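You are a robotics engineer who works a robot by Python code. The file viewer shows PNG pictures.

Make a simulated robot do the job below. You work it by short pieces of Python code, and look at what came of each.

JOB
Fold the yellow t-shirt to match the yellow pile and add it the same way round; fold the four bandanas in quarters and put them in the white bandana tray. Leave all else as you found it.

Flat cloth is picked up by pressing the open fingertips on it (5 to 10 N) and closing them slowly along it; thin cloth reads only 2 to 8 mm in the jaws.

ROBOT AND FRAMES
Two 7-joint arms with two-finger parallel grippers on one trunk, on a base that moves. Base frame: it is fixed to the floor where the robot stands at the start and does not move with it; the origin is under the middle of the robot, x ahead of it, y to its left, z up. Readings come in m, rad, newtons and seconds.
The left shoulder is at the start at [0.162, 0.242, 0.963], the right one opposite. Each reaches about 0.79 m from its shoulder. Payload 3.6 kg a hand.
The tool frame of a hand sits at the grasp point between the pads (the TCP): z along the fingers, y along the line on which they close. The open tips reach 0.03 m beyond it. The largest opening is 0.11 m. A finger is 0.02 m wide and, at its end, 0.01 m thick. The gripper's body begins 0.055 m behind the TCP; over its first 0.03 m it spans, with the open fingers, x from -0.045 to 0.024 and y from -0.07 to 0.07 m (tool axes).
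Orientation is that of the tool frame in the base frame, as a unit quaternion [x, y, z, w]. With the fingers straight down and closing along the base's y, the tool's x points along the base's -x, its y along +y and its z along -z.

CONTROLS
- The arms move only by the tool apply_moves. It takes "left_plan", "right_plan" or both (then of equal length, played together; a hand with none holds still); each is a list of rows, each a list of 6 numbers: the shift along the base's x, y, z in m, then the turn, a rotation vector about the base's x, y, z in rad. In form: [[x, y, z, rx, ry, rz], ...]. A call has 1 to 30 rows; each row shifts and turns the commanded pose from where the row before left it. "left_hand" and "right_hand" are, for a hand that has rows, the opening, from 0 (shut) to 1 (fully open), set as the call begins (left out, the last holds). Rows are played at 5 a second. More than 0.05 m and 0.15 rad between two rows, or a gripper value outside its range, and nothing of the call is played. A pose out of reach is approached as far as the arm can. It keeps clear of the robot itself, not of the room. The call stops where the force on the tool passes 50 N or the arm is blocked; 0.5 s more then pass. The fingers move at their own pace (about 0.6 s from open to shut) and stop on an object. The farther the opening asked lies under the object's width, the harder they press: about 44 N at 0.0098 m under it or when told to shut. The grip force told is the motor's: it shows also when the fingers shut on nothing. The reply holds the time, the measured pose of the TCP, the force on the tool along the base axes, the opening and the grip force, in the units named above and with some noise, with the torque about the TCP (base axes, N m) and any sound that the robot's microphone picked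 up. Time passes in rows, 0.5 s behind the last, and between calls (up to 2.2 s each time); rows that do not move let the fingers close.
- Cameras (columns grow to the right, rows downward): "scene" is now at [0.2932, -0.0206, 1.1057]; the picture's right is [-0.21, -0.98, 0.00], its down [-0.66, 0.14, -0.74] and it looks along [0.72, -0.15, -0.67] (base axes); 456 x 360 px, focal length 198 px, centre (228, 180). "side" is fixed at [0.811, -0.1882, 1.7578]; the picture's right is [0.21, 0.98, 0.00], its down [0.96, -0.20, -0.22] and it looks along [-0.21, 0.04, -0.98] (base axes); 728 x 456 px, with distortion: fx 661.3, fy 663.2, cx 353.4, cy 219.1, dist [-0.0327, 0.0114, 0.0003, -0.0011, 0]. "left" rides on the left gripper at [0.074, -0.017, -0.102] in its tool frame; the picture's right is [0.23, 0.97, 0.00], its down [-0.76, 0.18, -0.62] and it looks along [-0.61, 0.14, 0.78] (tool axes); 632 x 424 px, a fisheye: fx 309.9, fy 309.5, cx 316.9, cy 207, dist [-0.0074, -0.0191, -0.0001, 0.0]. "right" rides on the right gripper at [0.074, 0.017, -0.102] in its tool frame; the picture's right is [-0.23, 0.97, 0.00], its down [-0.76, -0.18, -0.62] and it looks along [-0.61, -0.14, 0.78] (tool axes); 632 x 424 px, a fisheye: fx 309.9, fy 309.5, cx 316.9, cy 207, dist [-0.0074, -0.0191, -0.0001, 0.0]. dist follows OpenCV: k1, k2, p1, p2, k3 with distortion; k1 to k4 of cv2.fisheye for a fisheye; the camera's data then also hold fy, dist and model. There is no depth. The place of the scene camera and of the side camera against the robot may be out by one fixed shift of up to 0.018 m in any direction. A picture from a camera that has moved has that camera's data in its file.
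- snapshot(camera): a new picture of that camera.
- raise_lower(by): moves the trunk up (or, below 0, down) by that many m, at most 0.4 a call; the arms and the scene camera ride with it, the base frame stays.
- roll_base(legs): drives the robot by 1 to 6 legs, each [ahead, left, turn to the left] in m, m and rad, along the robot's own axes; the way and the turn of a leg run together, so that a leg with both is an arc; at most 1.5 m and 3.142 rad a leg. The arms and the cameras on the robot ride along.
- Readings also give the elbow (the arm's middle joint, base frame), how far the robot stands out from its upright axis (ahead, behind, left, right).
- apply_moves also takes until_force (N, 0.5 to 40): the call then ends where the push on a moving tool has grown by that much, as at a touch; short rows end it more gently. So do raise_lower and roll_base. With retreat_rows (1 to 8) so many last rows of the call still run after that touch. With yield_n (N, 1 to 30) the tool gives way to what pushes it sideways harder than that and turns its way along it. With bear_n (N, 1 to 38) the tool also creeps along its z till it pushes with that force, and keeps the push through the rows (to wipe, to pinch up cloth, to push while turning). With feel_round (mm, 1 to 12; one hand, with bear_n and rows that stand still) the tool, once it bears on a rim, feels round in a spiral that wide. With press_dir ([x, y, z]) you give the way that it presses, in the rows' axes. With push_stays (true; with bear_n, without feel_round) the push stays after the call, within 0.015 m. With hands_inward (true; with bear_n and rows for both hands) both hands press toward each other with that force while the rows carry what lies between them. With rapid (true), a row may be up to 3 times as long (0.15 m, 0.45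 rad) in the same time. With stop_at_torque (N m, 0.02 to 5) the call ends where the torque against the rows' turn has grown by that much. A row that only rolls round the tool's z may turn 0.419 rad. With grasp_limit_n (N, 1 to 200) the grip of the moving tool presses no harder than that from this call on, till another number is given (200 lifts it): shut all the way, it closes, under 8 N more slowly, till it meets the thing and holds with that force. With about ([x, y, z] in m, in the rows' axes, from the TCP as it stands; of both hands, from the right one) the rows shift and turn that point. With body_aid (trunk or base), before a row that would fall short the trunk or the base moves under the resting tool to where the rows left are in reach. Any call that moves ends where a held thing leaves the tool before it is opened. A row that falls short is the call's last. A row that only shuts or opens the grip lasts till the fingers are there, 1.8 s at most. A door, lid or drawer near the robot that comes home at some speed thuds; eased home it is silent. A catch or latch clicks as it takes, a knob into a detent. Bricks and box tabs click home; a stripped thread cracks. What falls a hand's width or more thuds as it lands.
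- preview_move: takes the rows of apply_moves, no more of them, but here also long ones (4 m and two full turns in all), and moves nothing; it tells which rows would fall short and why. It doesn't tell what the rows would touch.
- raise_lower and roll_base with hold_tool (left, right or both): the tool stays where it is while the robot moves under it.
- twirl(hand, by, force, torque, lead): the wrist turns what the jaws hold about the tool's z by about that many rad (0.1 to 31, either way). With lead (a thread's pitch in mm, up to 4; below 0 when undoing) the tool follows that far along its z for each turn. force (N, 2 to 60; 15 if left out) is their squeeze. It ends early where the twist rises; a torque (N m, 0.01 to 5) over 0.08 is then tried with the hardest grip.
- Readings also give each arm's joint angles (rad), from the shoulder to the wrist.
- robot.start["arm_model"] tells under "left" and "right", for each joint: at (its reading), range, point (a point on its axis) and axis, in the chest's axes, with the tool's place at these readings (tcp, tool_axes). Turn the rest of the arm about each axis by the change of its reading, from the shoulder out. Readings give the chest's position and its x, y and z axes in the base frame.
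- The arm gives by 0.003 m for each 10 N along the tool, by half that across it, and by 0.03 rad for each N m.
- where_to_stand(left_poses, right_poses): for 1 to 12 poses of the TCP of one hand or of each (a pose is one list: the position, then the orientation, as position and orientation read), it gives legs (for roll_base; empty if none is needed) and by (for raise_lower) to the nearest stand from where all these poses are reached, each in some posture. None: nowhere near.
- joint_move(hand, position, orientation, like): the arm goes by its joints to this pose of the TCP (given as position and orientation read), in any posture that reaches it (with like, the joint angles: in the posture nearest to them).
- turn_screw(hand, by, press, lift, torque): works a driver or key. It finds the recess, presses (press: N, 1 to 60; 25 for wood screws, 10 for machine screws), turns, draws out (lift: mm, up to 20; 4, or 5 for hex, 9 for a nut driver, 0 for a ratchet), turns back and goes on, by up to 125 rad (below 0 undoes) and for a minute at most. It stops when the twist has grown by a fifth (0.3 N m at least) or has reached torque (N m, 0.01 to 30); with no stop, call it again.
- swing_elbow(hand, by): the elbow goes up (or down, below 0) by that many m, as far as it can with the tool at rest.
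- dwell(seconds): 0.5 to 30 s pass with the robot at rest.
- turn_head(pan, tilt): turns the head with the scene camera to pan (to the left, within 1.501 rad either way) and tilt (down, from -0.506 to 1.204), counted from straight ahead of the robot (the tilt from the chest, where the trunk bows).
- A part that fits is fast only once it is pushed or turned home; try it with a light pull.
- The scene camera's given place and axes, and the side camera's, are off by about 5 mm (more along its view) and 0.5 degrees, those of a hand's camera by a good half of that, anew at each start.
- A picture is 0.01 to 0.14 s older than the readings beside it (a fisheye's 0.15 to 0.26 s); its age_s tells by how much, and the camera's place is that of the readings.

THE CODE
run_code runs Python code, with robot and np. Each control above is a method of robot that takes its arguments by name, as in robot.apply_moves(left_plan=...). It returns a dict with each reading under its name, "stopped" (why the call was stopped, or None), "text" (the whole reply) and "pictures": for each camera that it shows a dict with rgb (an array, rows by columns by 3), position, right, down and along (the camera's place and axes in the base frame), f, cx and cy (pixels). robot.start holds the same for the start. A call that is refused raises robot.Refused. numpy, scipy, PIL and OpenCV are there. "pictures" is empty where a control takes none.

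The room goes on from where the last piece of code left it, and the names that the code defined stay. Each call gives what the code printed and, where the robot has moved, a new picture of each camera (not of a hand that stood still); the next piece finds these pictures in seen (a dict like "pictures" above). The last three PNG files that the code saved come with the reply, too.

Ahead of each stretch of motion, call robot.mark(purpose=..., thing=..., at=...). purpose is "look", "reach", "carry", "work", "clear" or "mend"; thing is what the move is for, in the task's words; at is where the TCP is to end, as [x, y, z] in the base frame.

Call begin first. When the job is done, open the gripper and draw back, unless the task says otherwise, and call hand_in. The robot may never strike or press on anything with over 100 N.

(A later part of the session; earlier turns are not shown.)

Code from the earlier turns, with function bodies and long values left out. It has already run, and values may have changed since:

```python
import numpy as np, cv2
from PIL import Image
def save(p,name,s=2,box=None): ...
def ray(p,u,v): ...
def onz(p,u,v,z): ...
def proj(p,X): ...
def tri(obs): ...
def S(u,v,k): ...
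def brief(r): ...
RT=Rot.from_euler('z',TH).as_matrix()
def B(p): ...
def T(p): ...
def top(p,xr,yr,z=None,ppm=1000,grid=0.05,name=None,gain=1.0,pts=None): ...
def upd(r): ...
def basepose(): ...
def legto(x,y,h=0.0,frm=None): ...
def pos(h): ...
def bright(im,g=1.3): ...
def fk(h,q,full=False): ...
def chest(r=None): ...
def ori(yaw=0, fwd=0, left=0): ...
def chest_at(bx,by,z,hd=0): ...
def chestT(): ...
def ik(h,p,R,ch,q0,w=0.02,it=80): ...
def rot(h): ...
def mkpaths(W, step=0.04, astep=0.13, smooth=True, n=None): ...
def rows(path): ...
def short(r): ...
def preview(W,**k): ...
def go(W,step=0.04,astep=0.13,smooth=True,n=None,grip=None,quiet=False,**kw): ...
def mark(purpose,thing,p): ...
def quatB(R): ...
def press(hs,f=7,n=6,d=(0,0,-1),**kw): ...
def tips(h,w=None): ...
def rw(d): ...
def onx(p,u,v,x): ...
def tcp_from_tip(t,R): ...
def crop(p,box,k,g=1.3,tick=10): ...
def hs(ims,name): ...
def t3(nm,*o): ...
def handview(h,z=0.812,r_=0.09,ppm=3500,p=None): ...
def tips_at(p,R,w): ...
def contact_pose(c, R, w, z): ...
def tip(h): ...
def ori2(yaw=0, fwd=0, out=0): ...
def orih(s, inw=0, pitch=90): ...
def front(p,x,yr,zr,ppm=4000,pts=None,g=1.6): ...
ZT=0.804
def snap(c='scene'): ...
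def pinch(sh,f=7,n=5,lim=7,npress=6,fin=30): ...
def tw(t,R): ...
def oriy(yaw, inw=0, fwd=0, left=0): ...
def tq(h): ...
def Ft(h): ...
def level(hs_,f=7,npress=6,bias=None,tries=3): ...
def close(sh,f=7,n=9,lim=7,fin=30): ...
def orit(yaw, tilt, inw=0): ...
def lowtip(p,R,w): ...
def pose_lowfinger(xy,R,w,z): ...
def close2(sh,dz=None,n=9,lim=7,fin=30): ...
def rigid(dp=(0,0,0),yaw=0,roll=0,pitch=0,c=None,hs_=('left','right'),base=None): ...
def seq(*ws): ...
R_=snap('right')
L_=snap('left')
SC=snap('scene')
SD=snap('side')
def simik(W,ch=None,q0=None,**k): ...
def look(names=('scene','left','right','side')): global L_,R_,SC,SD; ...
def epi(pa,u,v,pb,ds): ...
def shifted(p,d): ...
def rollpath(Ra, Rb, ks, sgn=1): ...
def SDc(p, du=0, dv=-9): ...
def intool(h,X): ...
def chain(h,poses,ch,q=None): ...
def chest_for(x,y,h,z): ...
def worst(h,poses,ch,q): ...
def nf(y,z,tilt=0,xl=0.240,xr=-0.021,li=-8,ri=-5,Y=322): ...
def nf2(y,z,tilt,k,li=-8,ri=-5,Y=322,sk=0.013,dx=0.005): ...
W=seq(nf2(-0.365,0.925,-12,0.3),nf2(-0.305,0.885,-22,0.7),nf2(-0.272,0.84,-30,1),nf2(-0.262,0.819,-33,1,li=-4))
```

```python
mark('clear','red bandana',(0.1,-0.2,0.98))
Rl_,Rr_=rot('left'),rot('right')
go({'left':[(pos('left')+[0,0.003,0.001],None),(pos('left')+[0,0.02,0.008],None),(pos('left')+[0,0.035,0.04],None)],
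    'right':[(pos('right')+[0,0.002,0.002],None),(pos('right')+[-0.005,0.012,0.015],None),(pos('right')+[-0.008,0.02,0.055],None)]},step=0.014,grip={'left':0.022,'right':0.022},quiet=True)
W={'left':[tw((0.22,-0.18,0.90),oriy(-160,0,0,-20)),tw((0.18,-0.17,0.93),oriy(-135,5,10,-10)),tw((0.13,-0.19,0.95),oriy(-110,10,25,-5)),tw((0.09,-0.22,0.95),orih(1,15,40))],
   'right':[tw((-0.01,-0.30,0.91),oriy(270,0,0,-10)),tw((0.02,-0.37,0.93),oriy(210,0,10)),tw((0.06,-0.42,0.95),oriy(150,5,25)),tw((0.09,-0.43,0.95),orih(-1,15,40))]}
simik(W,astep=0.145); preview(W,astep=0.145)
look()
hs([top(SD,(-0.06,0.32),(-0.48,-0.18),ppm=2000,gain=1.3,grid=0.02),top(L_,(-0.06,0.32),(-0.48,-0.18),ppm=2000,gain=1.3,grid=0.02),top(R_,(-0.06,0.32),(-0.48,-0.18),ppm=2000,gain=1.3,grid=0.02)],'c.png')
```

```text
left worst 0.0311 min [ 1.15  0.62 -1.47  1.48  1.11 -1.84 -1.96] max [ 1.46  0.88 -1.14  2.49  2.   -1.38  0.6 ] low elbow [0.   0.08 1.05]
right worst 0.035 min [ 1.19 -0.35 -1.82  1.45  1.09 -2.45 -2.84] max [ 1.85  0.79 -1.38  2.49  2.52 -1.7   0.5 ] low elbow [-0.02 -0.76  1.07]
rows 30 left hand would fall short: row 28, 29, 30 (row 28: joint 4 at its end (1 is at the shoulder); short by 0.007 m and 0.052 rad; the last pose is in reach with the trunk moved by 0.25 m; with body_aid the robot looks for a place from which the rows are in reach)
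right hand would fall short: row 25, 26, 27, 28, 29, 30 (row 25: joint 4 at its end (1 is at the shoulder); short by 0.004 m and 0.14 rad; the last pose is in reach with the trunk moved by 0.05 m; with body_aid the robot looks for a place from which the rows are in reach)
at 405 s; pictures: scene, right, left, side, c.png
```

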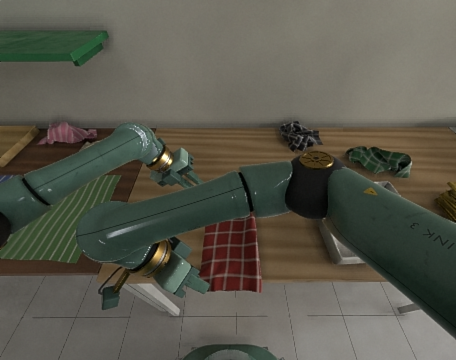

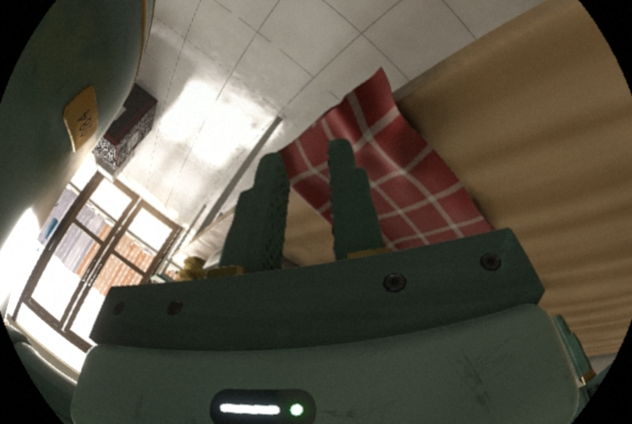

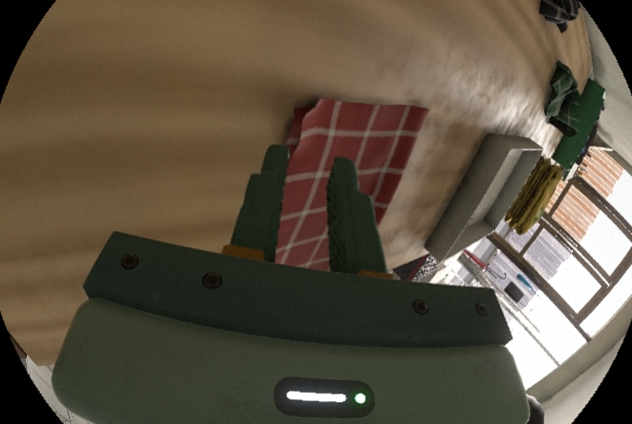

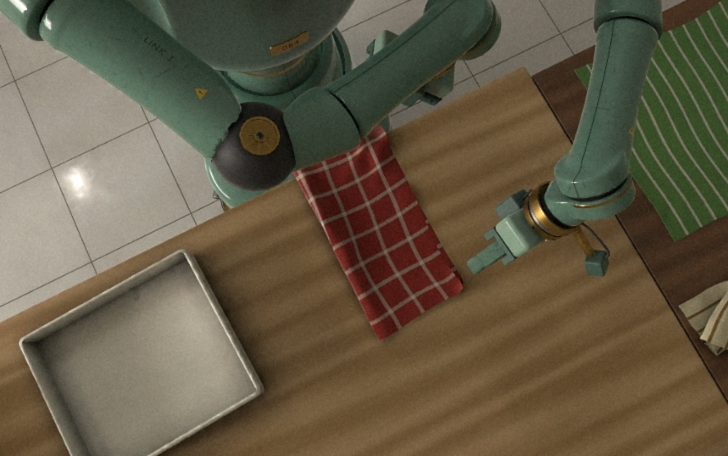

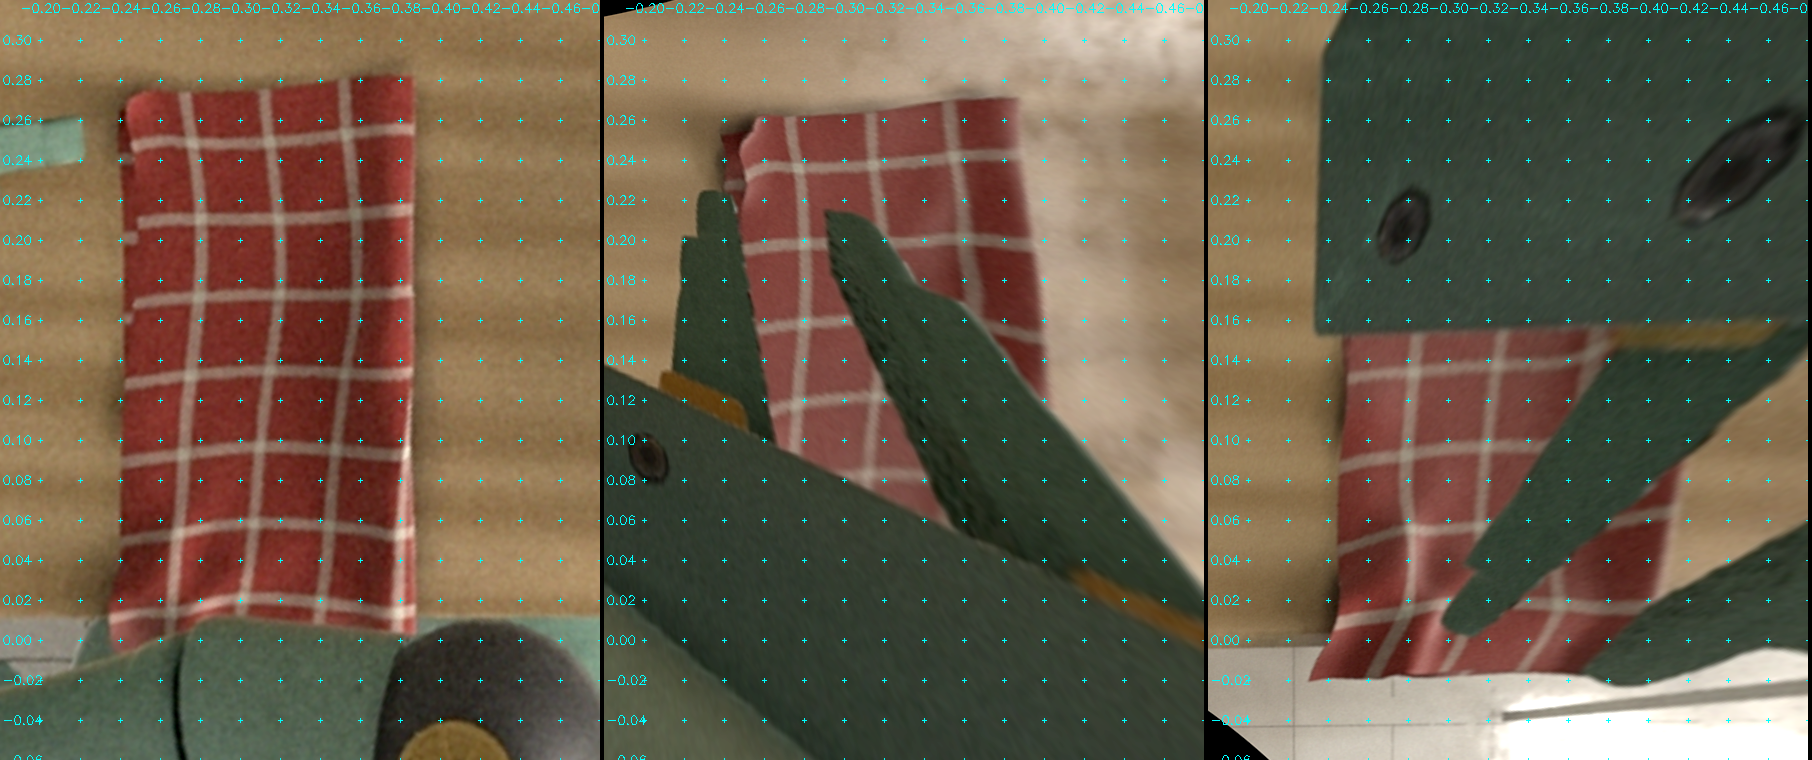

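```python
ch=chest_for(-0.43,-0.32,0,1.189)
chain('left',[((0.05,-0.22,0.95),orih(1,15,45)),((-0.045,-0.25,0.86),orih(1,22,75)),((-0.045,-0.26,0.81),orih(1,22,88)),((-0.004,-0.275,0.81),orih(1,22,88))],ch,np.array([1.3,0.8,-1.2,2.2,1.3,-1.5,0.3]))
chain('right',[((0.05,-0.42,0.95),orih(-1,15,45)),((-0.045,-0.39,0.86),orih(-1,22,75)),((-0.045,-0.39,0.81),orih(-1,22,88)),((-0.004,-0.375,0.81),orih(-1,22,88))],ch,np.array([1.3,0.8,-1.2,2.2,1.3,-1.5,0.3]))
W={'left':[tw((0.235,-0.18,0.90),oriy(-160,0,0,-20)),tw((0.22,-0.18,0.93),oriy(-135,5,10,-10)),tw((0.20,-0.19,0.94),oriy(-110,10,25,-5)),tw((0.18,-0.22,0.93),orih(1,15,45))],
   'right':[tw((0.0,-0.30,0.91),oriy(270,0,0,-10)),tw((0.06,-0.37,0.93),oriy(210,0,10)),tw((0.13,-0.41,0.94),oriy(150,5,25)),tw((0.18,-0.42,0.93),orih(-1,15,45))]}
simik(W,astep=0.145); preview(W,astep=0.145)
```

```text
left [ 0.05 -0.22  0.95] [ 1.18  0.78 -1.34  2.36  0.94 -1.65  0.34] 0.0 [-0.14  0.12  1.07]
   left [-0.04 -0.25  0.86] [ 0.71  0.76 -1.76  2.26 -0.49 -1.48  0.58] 0.0 [-0.23  0.11  0.97]
   left [-0.04 -0.26  0.81] [ 0.63  0.63 -1.81  1.9  -0.86 -1.51  0.82] 0.0 [-0.24  0.08  0.94]
   left [-0.   -0.28  0.81] [ 0.69  0.57 -1.78  1.83 -0.81 -1.44  0.81] 0.0 [-0.22  0.07  0.95]
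   right [ 0.05 -0.42  0.95] [ 1.18  0.78 -1.34  2.36  0.94 -1.64  0.34] 0.0 [-0.14 -0.76  1.07]
   right [-0.04 -0.39  0.86] [ 0.71  0.76 -1.75  2.26 -0.5  -1.48  0.58] 0.0 [-0.23 -0.75  0.97]
   right [-0.04 -0.39  0.81] [ 0.63  0.66 -1.81  1.91 -0.88 -1.5   0.83] 0.0 [-0.24 -0.73  0.95]
   right [-0.   -0.38  0.81] [ 0.7   0.6  -1.78  1.84 -0.82 -1.43  0.82] 0.0 [-0.22 -0.71  0.95]
left worst 0.0 min [ 1.15  0.62 -1.42  1.48  0.86 -1.64 -1.96] max [ 1.48  0.82 -1.14  2.32  2.01 -1.38  0.35] low elbow [0.   0.08 1.05]
right worst 0.0 min [ 1.37 -0.35 -1.78  1.45  0.84 -2.45 -2.84] max [ 1.75  0.8  -1.61  2.32  2.52 -1.48  0.44] low elbow [-0.01 -0.76  1.1 ]
rows 30 every row is in reach
at 405 s; pictures: scene, side
```

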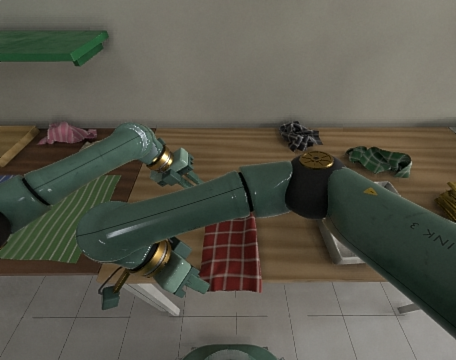

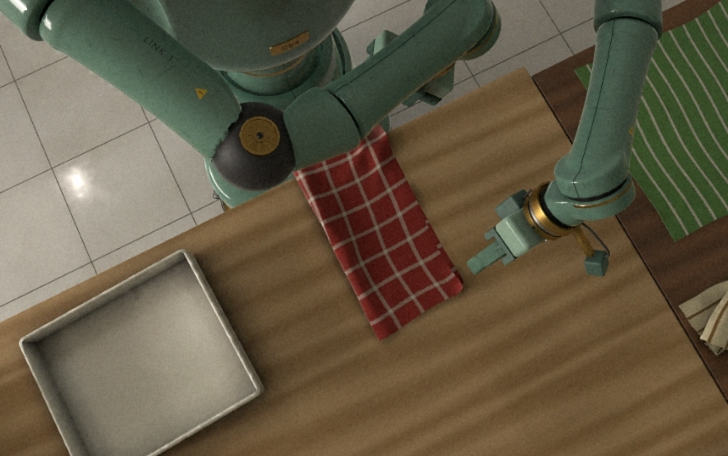

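```python
mark('reach','red bandana: overhanging end',(-0.035,-0.26,0.81))
go(W,astep=0.145,grip={'left':0.045,'right':0.045},quiet=True)
r=upd(robot.roll_base(legs=[legto(-0.43,-0.32,0.0)])); print(basepose())
W={'left':[tw((-0.03,-0.24,0.875),orih(1,20,70)),tw((-0.048,-0.243,0.812),orih(1,22,88))],'right':[tw((-0.03,-0.40,0.875),orih(-1,20,70)),tw((-0.048,-0.388,0.812),orih(-1,22,88))]}
simik(W); go(W,step=0.03)
look()
hs([top(SD,(-0.08,0.32),(-0.48,-0.18),ppm=2000,gain=1.3,grid=0.02),top(SC,(-0.08,0.32),(-0.48,-0.18),ppm=2000,gain=1.3,grid=0.02)],'c.png')
hs([crop(L_,(200,60,450,300),4,g=1.6),crop(R_,(170,60,420,300),4,g=1.9)],'a.png')
```

```text
[-0.4316 -0.3184 -0.0027]
left worst 0.0002 min [ 0.67  0.68 -1.88  1.93 -0.84 -1.6   0.35] max [ 1.2   0.8  -1.43  2.44  0.86 -1.53  0.88] low elbow [-0.23  0.09  0.96]
right worst 0.0 min [ 0.78  0.6  -2.01  1.92 -0.71 -1.68  0.42] max [ 1.34  0.8  -1.58  2.44  0.84 -1.49  0.93] low elbow [-0.21 -0.72  0.96]
t=415.6 stop=None
  L p=[-0.0763 -0.2321  0.8125] z=[ 0.93 -0.38 -0.03] y=[ 0.03 -0.    1.  ] F=[-0.4  0.7  0.1] w=0.0447 g=0.1
  R p=[-0.0765 -0.3992  0.8131] z=[ 0.93  0.37 -0.03] y=[-0.03  0.   -1.  ] F=[-0.7  0.1 -0.2] w=0.0447 g=0.0
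left joints allow a turn about the tool's z of: [4.538, -2.269]
right joints allow a turn about the tool's z of: [2.269, -4.538]
at 416 s; pictures: scene, right, left, side, c.png
```

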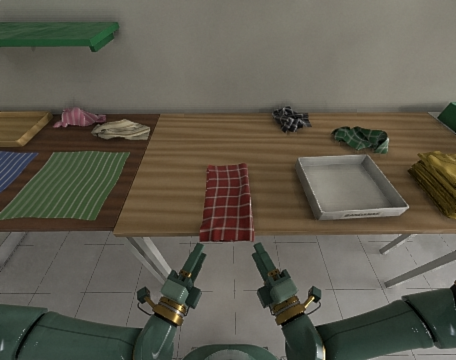

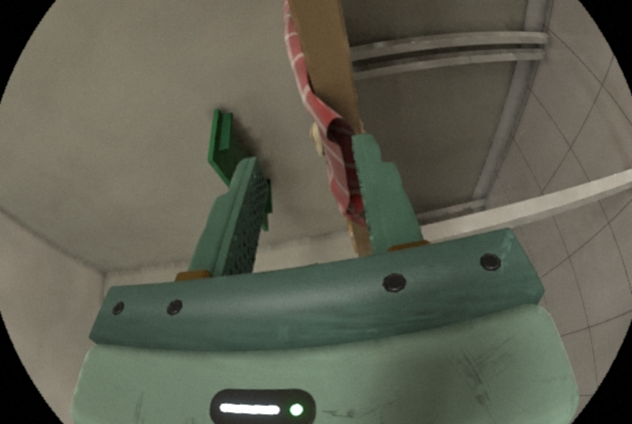

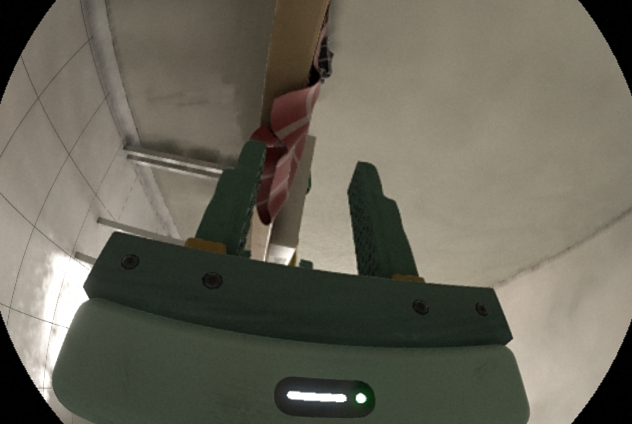

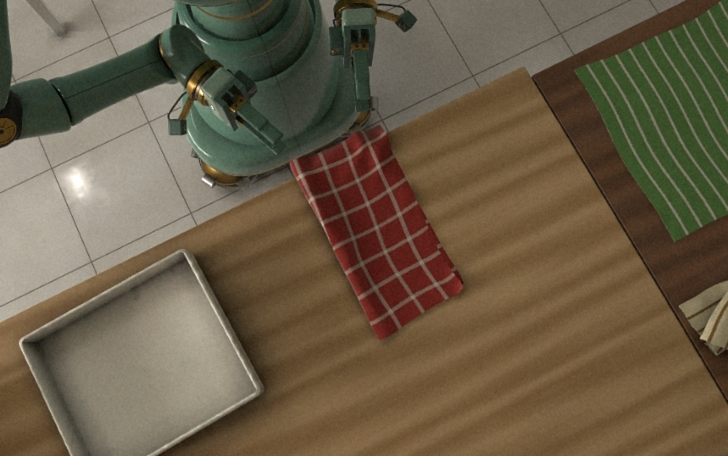

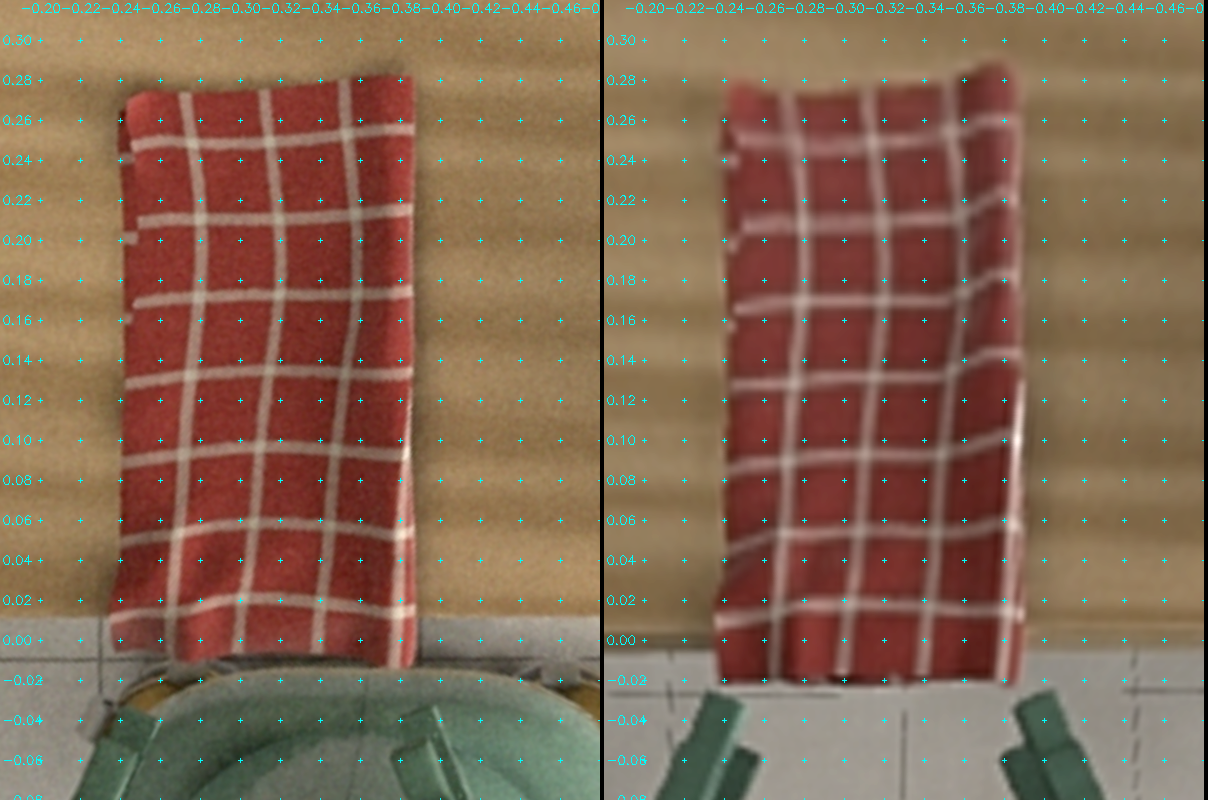

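```python
hs([np.ascontiguousarray(np.rot90(crop(L_,(225,60,345,250),6,g=2.0),1))],'a.png')
hs([np.ascontiguousarray(np.rot90(crop(R_,(275,50,395,250),6,g=2.2),-1))],'b.png')
for nm,u,v in [('top corner',272,97),('bottom corner',252,134),('x',275,148),('loop',266,224)]:
    o,d=ray(L_,u,v); o=T(o); d=RT.T@d
    print(nm,[(o+d*(x-o[0])/d[0]).round(3) for x in (-0.015,-0.005)])
for nm,u,v in [('loop top',327,122),('loop',340,120),('far',345,214),('far2',362,222)]:
    o,d=ray(R_,u,v); o=T(o); d=RT.T@d
    print(nm,[(o+d*(x-o[0])/d[0]).round(3) for x in (-0.015,-0.005)])
```

```text
top corner [array([-0.015, -0.238,  0.787]), array([-0.005, -0.246,  0.786])]
bottom corner [array([-0.015, -0.271,  0.778]), array([-0.005, -0.283,  0.776])]
x [array([-0.015, -0.28 ,  0.794]), array([-0.005, -0.293,  0.793])]
loop [array([-0.015, -0.395,  0.796]), array([-0.005, -0.416,  0.795])]
loop top [array([-0.015, -0.379,  0.799]), array([-0.005, -0.369,  0.8  ])]
loop [array([-0.015, -0.378,  0.792]), array([-0.005, -0.369,  0.792])]
far [array([-0.015, -0.265,  0.805]), array([-0.005, -0.247,  0.806])]
far2 [array([-0.015, -0.243,  0.792]), array([-0.005, -0.222,  0.791])]
at 416 s; pictures: a.png, b.png
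```

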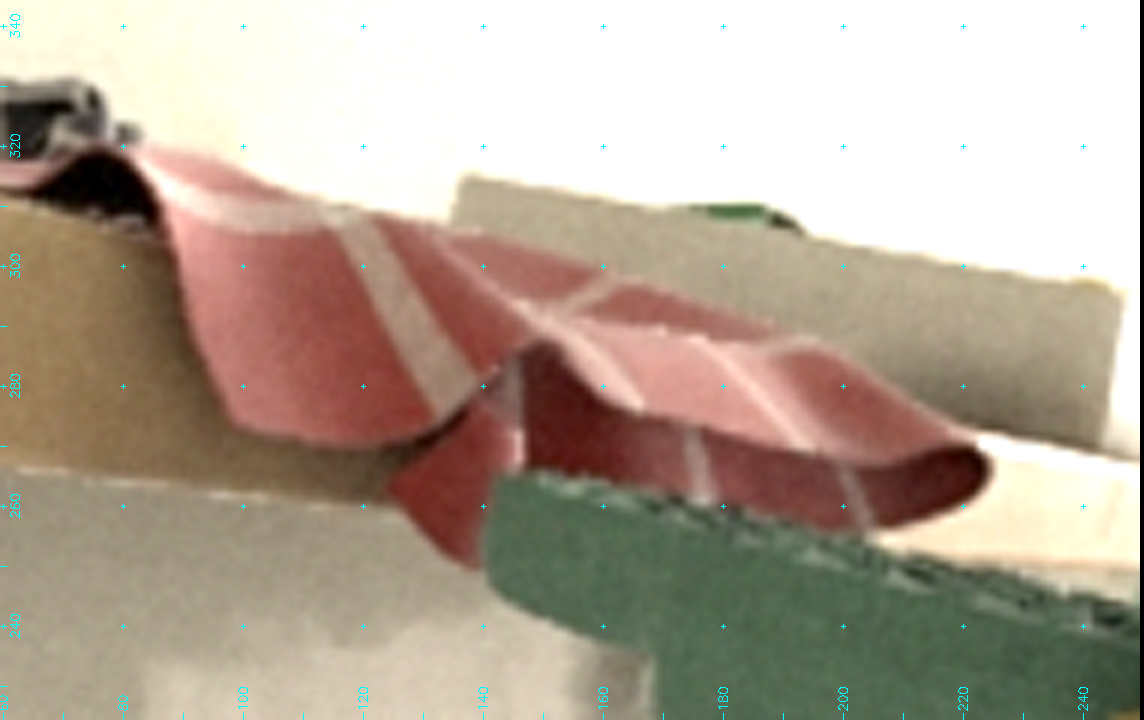

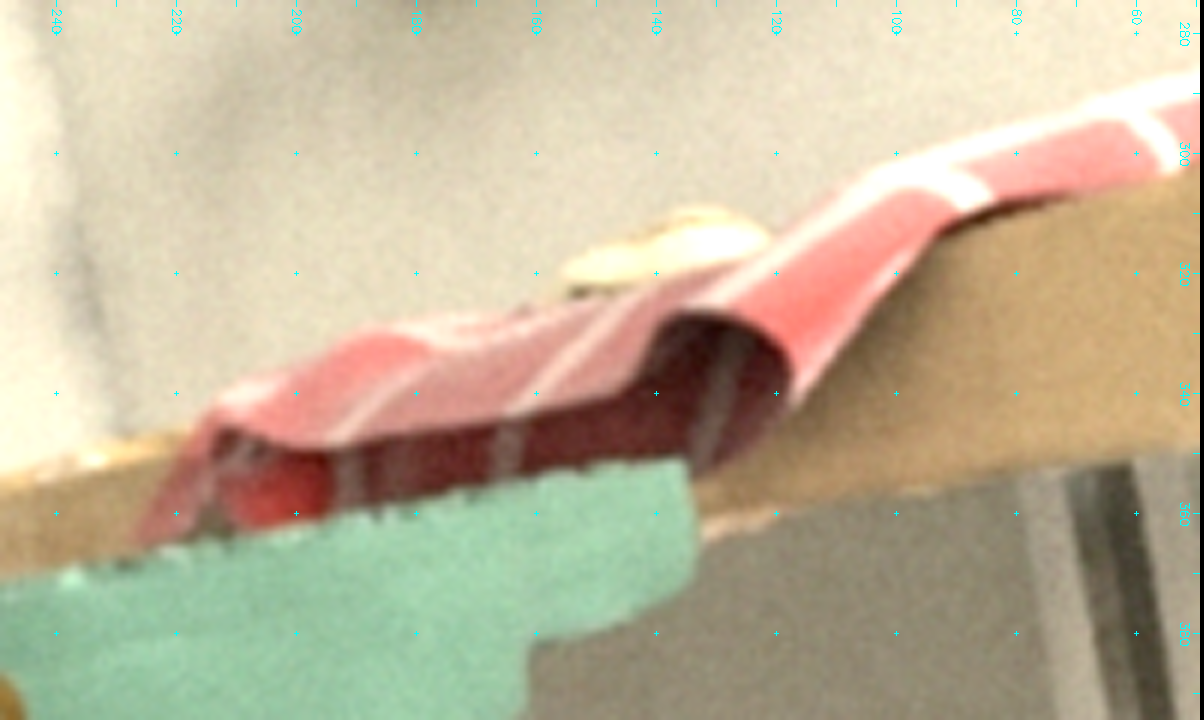

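```python
mark('work','red bandana: line up the layers',(-0.01,-0.375,0.78))
Rr_=orih(-1,20,84); Rl_=orih(1,22,88)
W={'right':[tw((-0.03,-0.345,0.793),Rr_),tw((0.017,-0.328,0.792),Rr_),tw((0.017,-0.328,0.779),Rr_)],
   'left':[tw((-0.05,-0.215,0.80),Rl_),tw((-0.05,-0.21,0.795),Rl_),tw((-0.05,-0.21,0.795),Rl_)]}
go(W,step=0.018,grip={'right':0.06,'left':0.052})
r=upd(robot.apply_moves(right_plan=[[0]*6]*5+[rw((0,-0.005,0))]*6+[[0]*6],bear_n=2.5,press_dir=[0,0,-1])); short(r); print(tips('right')[:,2].round(4))
look()
hs([top(SD,(-0.08,0.32),(-0.48,-0.18),ppm=2000,gain=1.3,grid=0.02),top(SC,(-0.08,0.32),(-0.48,-0.18),ppm=2000,gain=1.3,grid=0.02)],'c.png')
hs([np.ascontiguousarray(np.rot90(crop(L_,(245,80,385,270),6,g=2.0),1))],'a.png')
```

```text
t=417.4 stop=None
  L p=[-0.0772 -0.1981  0.7964] z=[ 0.93 -0.38 -0.03] y=[ 0.03 -0.    1.  ] F=[-0.4  0.7  0.2] w=0.0516 g=0.2
  R p=[-0.0108 -0.3384  0.782 ] z=[ 0.93  0.35 -0.1 ] y=[-0.1  -0.   -0.99] F=[-0.5 -0.1 -0.1] w=0.0597 g=0.1
left joints allow a turn about the tool's z of: [4.538, -2.094]
right joints allow a turn about the tool's z of: [2.618, -4.538]
t=420.0 stop=None
  L p=[-0.0773 -0.1981  0.7964] z=[ 0.93 -0.38 -0.03] y=[ 0.03 -0.    1.  ] F=[-0.4  0.7  0.2] w=0.0516 g=0.0
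  R p=[-0.0109 -0.3678  0.7786] z=[ 0.93  0.35 -0.1 ] y=[-0.1  -0.   -0.99] F=[-0.4  0.5  2.1] w=0.06 g=1.3
right joints allow a turn about the tool's z of: [2.443, -4.538]
[0.7462 0.7456 0.7362 0.7356 0.8059 0.8053 0.8158 0.8152]
at 420 s; pictures: scene, right, left, side, c.png, a.png
```

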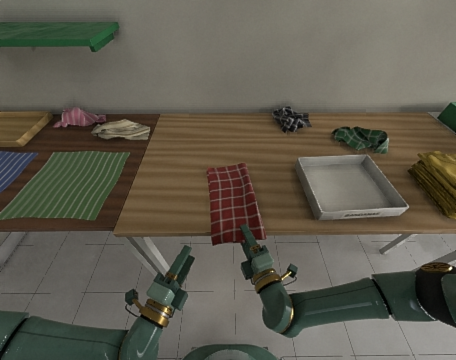

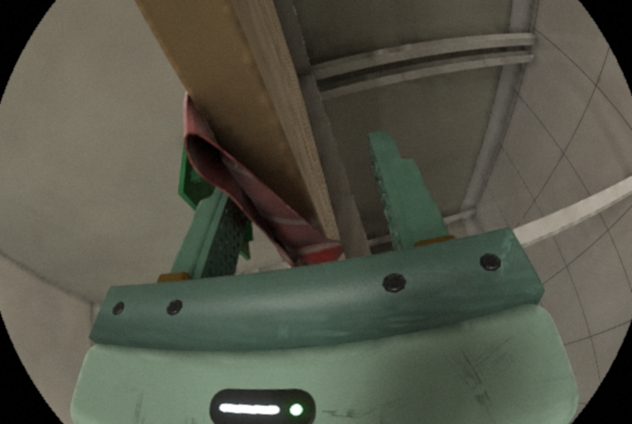

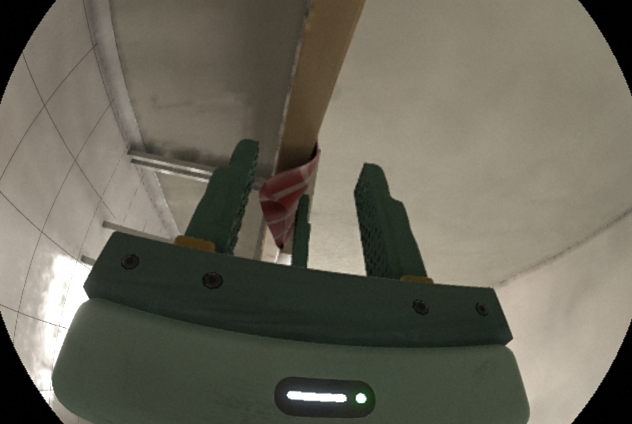

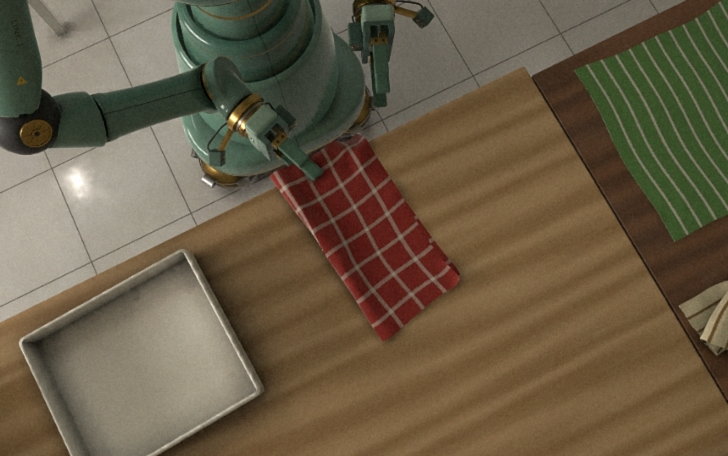

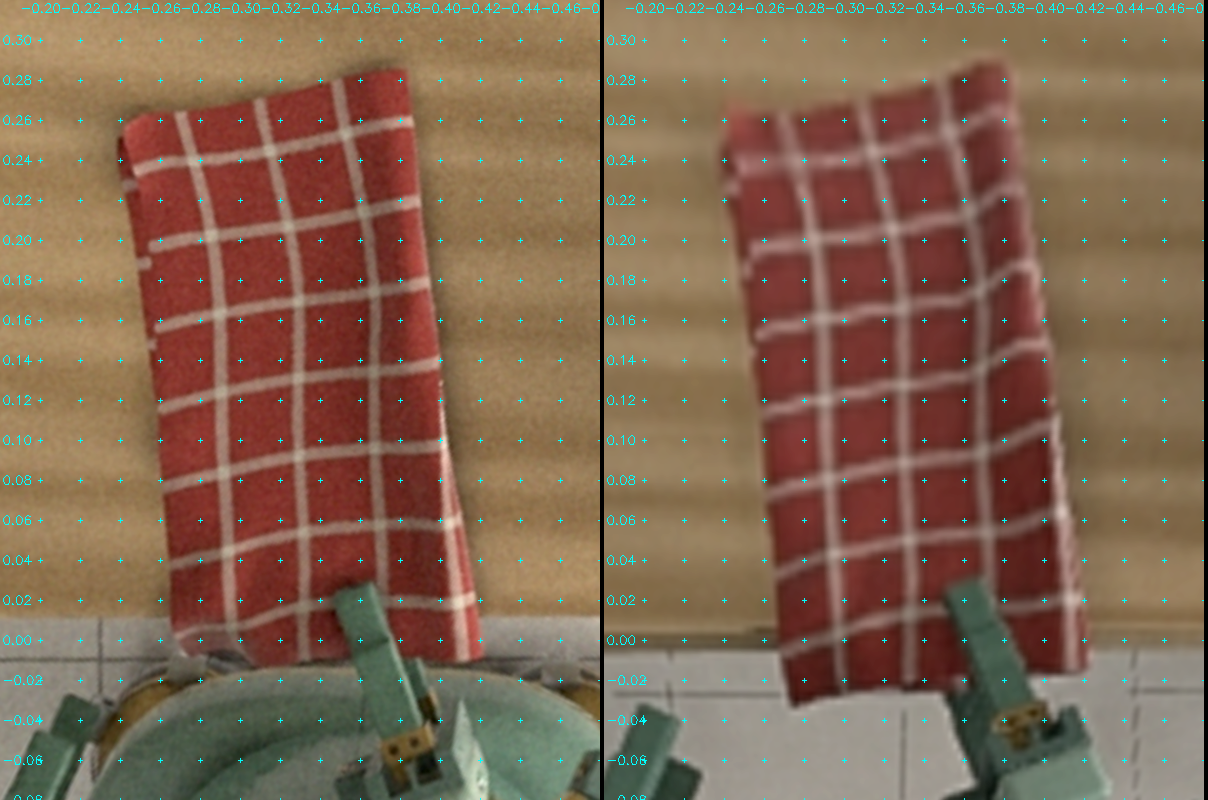

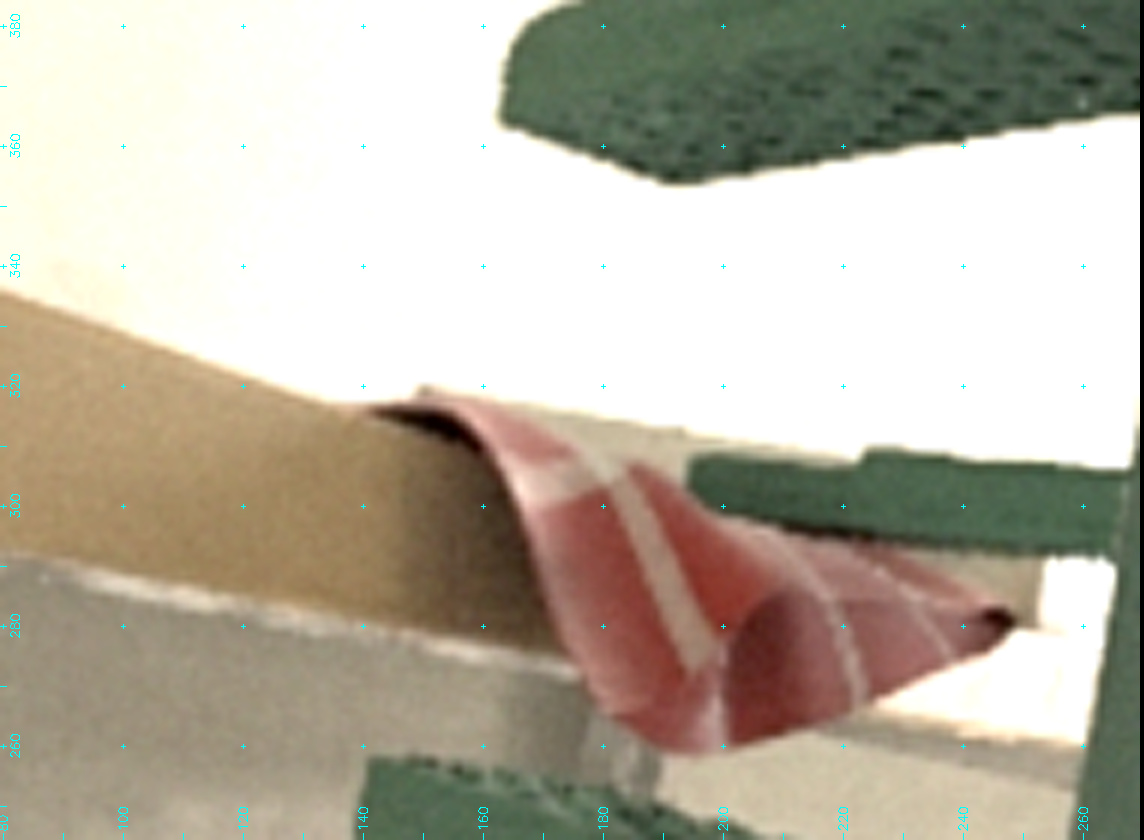

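```python
hs([crop(SC,(200,215,280,260),10,g=1.6),crop(R_,(170,80,370,280),3,g=2.4)],'c.png')
def inv(p,q,z=None):
    return proj(p,B(np.array([q])))[0]
a=inv(SC,(-0.033,-0.274,ZT)); print(a)
t3('open corner',(SC,*a),(L_,263,183))
t3('open corner',(SC,*a),(R_,342,252))
b=inv(SC,(-0.014,-0.422,ZT)); t3('fold end',(SC,*b),(L_,280,248)); t3('fold end',(SC,*b),(R_,190,135))
c=inv(SC,(-0.026,-0.298,ZT)); t3('stripe end',(SC,*c),(L_,272,196))
print(T(L_['position']),T(R_['position']))
```

```text
[212.4158 245.0167]
open corner [-0.0235 -0.2733  0.7748] [0.003, 0.003]
open corner [-0.0083 -0.275   0.7701] [0.0103, 0.0103]
fold end [-0.0124 -0.423   0.7996] [0.0004, 0.0004]
fold end [-0.0136 -0.4216  0.8018] [0.001, 0.001]
stripe end [-0.0185 -0.2983  0.782 ] [0.0022, 0.0022]
[-0.144  -0.0902  0.7874] [-0.0823 -0.4725  0.7644]
at 420 s; pictures: c.png
```

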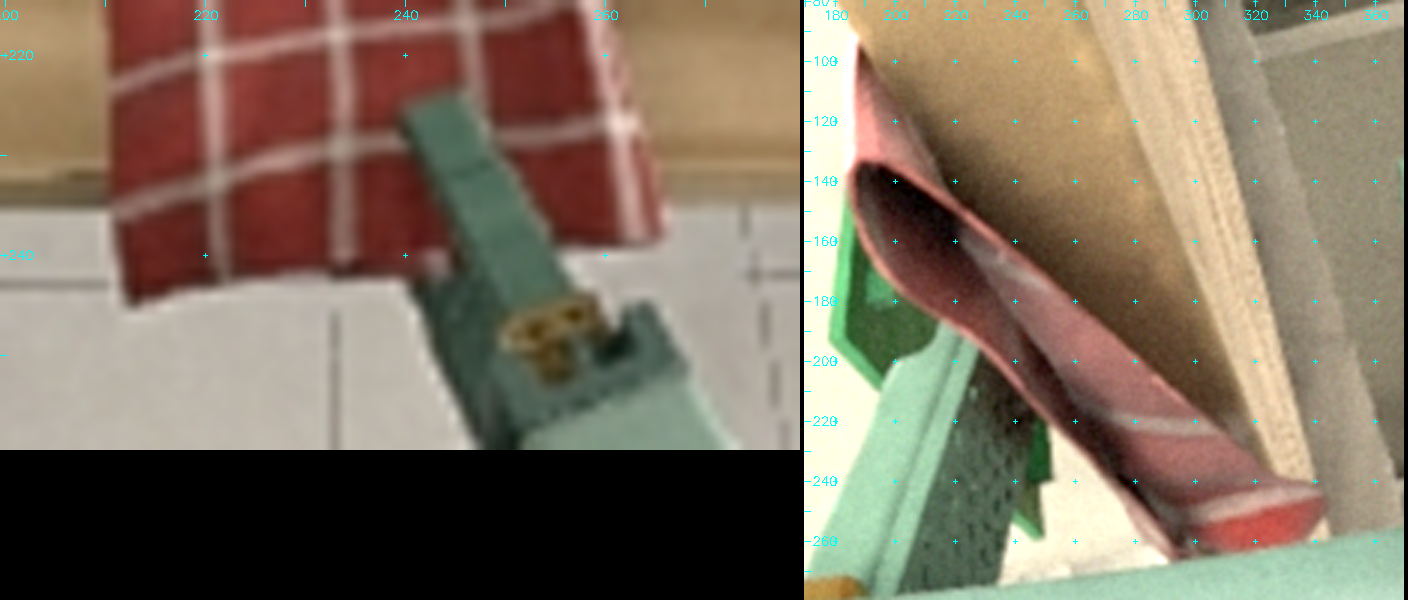

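```python
mark('reach','red bandana: overhanging end',(-0.035,-0.29,0.805))
r=upd(robot.apply_moves(right_plan=[rw((-0.0035,0,0))]*2,bear_n=2.5,press_dir=[0,0,-1]))
wl=0.06
def lowpad(x,y,z,R,w): return tw((x,y,z+w/2),R)
Rr_=orih(-1,14,88); Rl_=orih(1,28,88)
W={'right':[(pos('right')+[-0.004,-0.003,0.014],None),lowpad(-0.012,-0.40,0.765,Rr_,0.06),lowpad(-0.005,-0.407,0.772,Rr_,0.06)],
   'left':[lowpad(-0.045,-0.25,0.753,Rl_,wl),lowpad(-0.02,-0.285,0.752,Rl_,wl),lowpad(0.007,-0.299,0.753,Rl_,wl)]}
simik(W); go(W,step=0.016,grip={'left':wl})
look()
hs([np.ascontiguousarray(np.rot90(crop(L_,(215,80,385,280),5,g=2.0),1)),np.ascontiguousarray(np.rot90(crop(R_,(235,80,405,280),5,g=2.2),-1))],'a.png')
hs([top(SD,(-0.08,0.12),(-0.48,-0.22),ppm=3000,gain=1.3,grid=0.02),top(SC,(-0.08,0.12),(-0.48,-0.22),ppm=3000,gain=1.3,grid=0.02)],'c.png')
```

```text
right worst 0.0002 min [ 0.74  0.46 -1.93  1.69 -0.64 -1.7   0.91] max [ 0.83  0.57 -1.89  1.82 -0.6  -1.54  0.95] low elbow [-0.21 -0.7   0.95]
left worst 0.0 min [ 0.66  0.51 -1.93  1.68 -0.95 -1.54  0.93] max [ 0.78  0.75 -1.88  1.89 -0.86 -1.37  0.98] low elbow [-0.21  0.06  0.95]
t=422.8 stop=None
  L p=[-0.0194 -0.2856  0.7839] z=[ 0.88 -0.47 -0.03] y=[0.04 0.   1.  ] F=[-0.4  0.7  0.2] w=0.0597 g=0.1
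  R p=[-0.0337 -0.4134  0.8023] z=[ 0.97  0.24 -0.04] y=[-0.04  0.   -1.  ] F=[-0.6  0.4 -0.3] w=0.0597 g=0.0
left joints allow a turn about the tool's z of: [4.538, -2.269]
right joints allow a turn about the tool's z of: [2.443, -4.712]
at 423 s; pictures: scene, right, left, side, c.png
```

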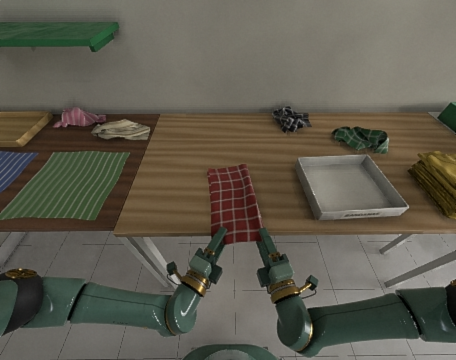

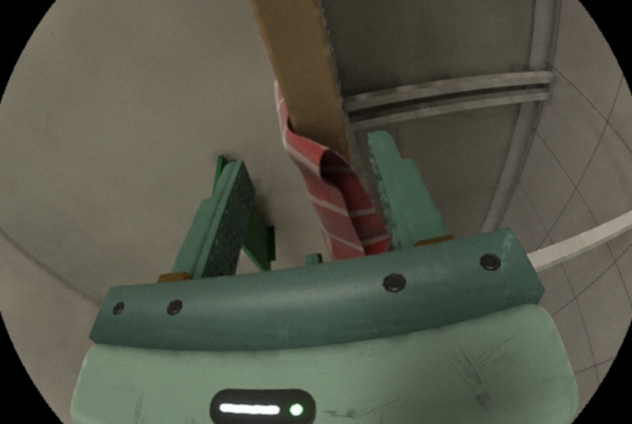

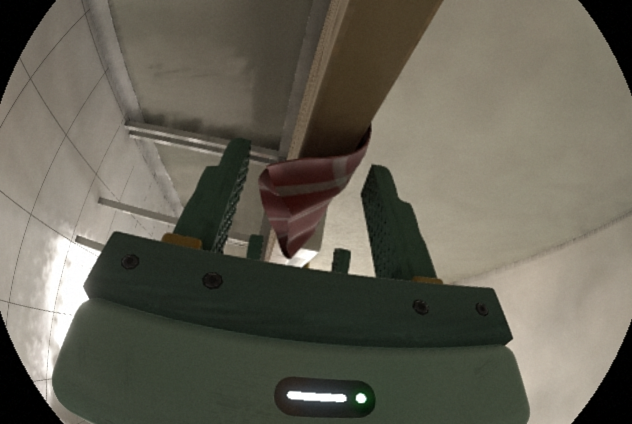

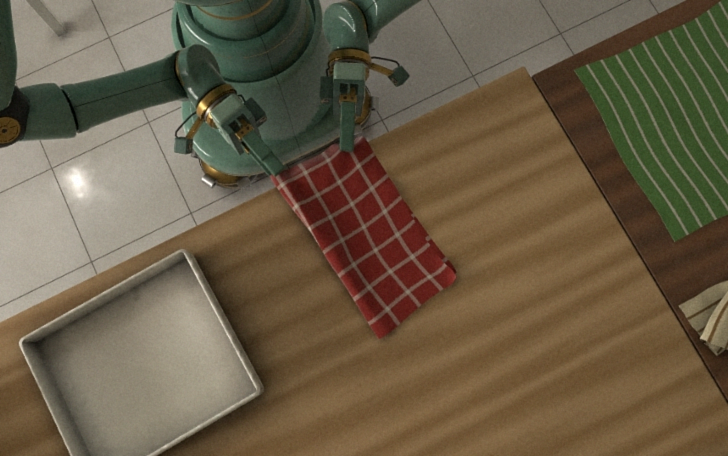

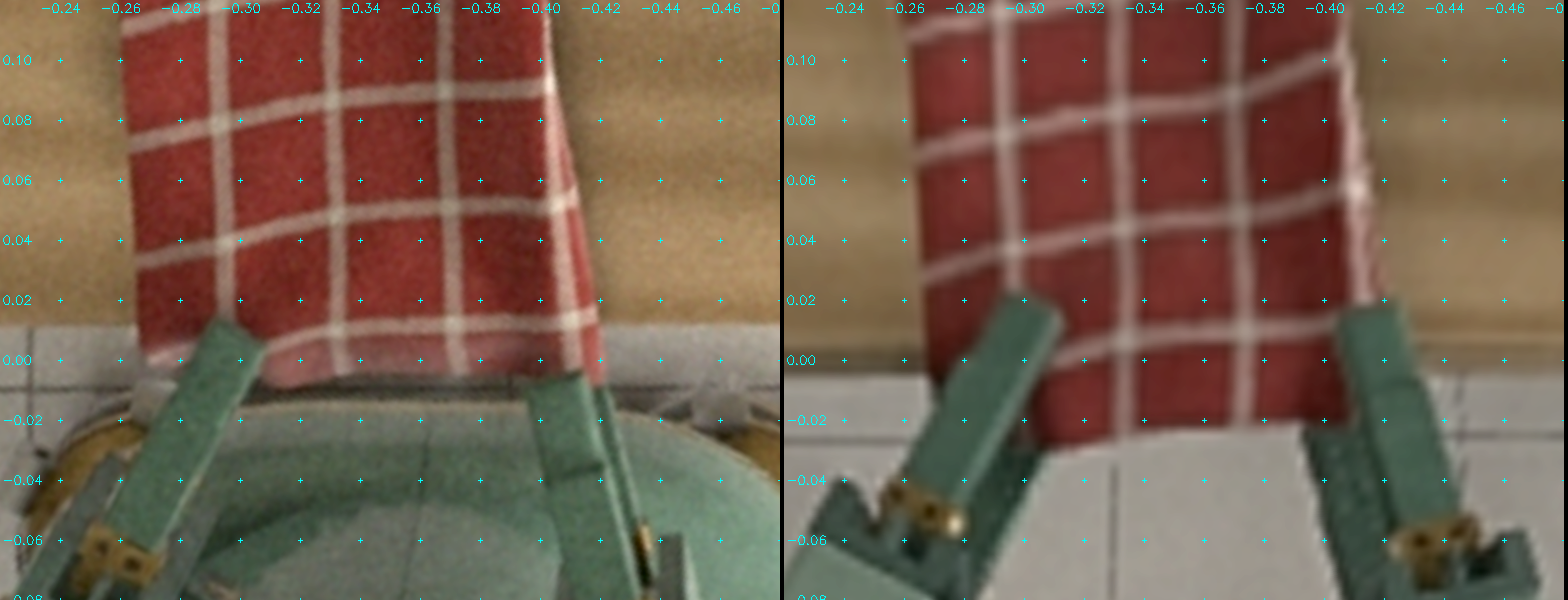

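```python
W={'left':[lowpad(0.006,-0.299,0.766,Rl_,wl),lowpad(-0.006,-0.297,0.772,Rl_,wl),lowpad(-0.014,-0.295,0.779,Rl_,wl)],
   'right':[lowpad(-0.003,-0.407,0.774,Rr_,0.06),lowpad(-0.003,-0.407,0.776,Rr_,0.06),lowpad(-0.004,-0.407,0.777,Rr_,0.06)]}
go(W,step=0.007,quiet=True)
L1=snap('left'); R1=snap('right')
r=upd(robot.apply_moves(left_plan=[rw((-0.001,0,0))]*2+[[0]*6]*3,right_plan=[[0]*6]*5,left_hand=0,right_hand=0,grasp_limit_n=30)); short(r)
look()
f=lambda p,s:np.ascontiguousarray(np.rot90(crop(p,(225,80,395,280),4,g=2.0),s))
Image.fromarray(np.vstack([np.hstack([f(L1,1),f(R1,-1)]),np.hstack([f(L_,1),f(R_,-1)])])).save('a.png')
hs([top(SD,(-0.08,0.12),(-0.48,-0.22),ppm=3000,gain=1.3,grid=0.02),top(SC,(-0.08,0.12),(-0.48,-0.22),ppm=3000,gain=1.3,grid=0.02)],'c.png')
```

```text
t=426.5 stop=None
  L p=[-0.0425 -0.2811  0.8102] z=[ 0.88 -0.47 -0.03] y=[ 0.04 -0.    1.  ] F=[-0.7  0.8  0.3] w=0.002 g=36.8
  R p=[-0.033  -0.4142  0.8083] z=[ 0.97  0.24 -0.04] y=[-0.04  0.   -1.  ] F=[-0.4  0.  -0.3] w=0.0023 g=29.8
left joints allow a turn about the tool's z of: [4.363, -2.443]
right joints allow a turn about the tool's z of: [2.443, -4.712]
at 427 s; pictures: scene, right, left, side, a.png, c.png
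```

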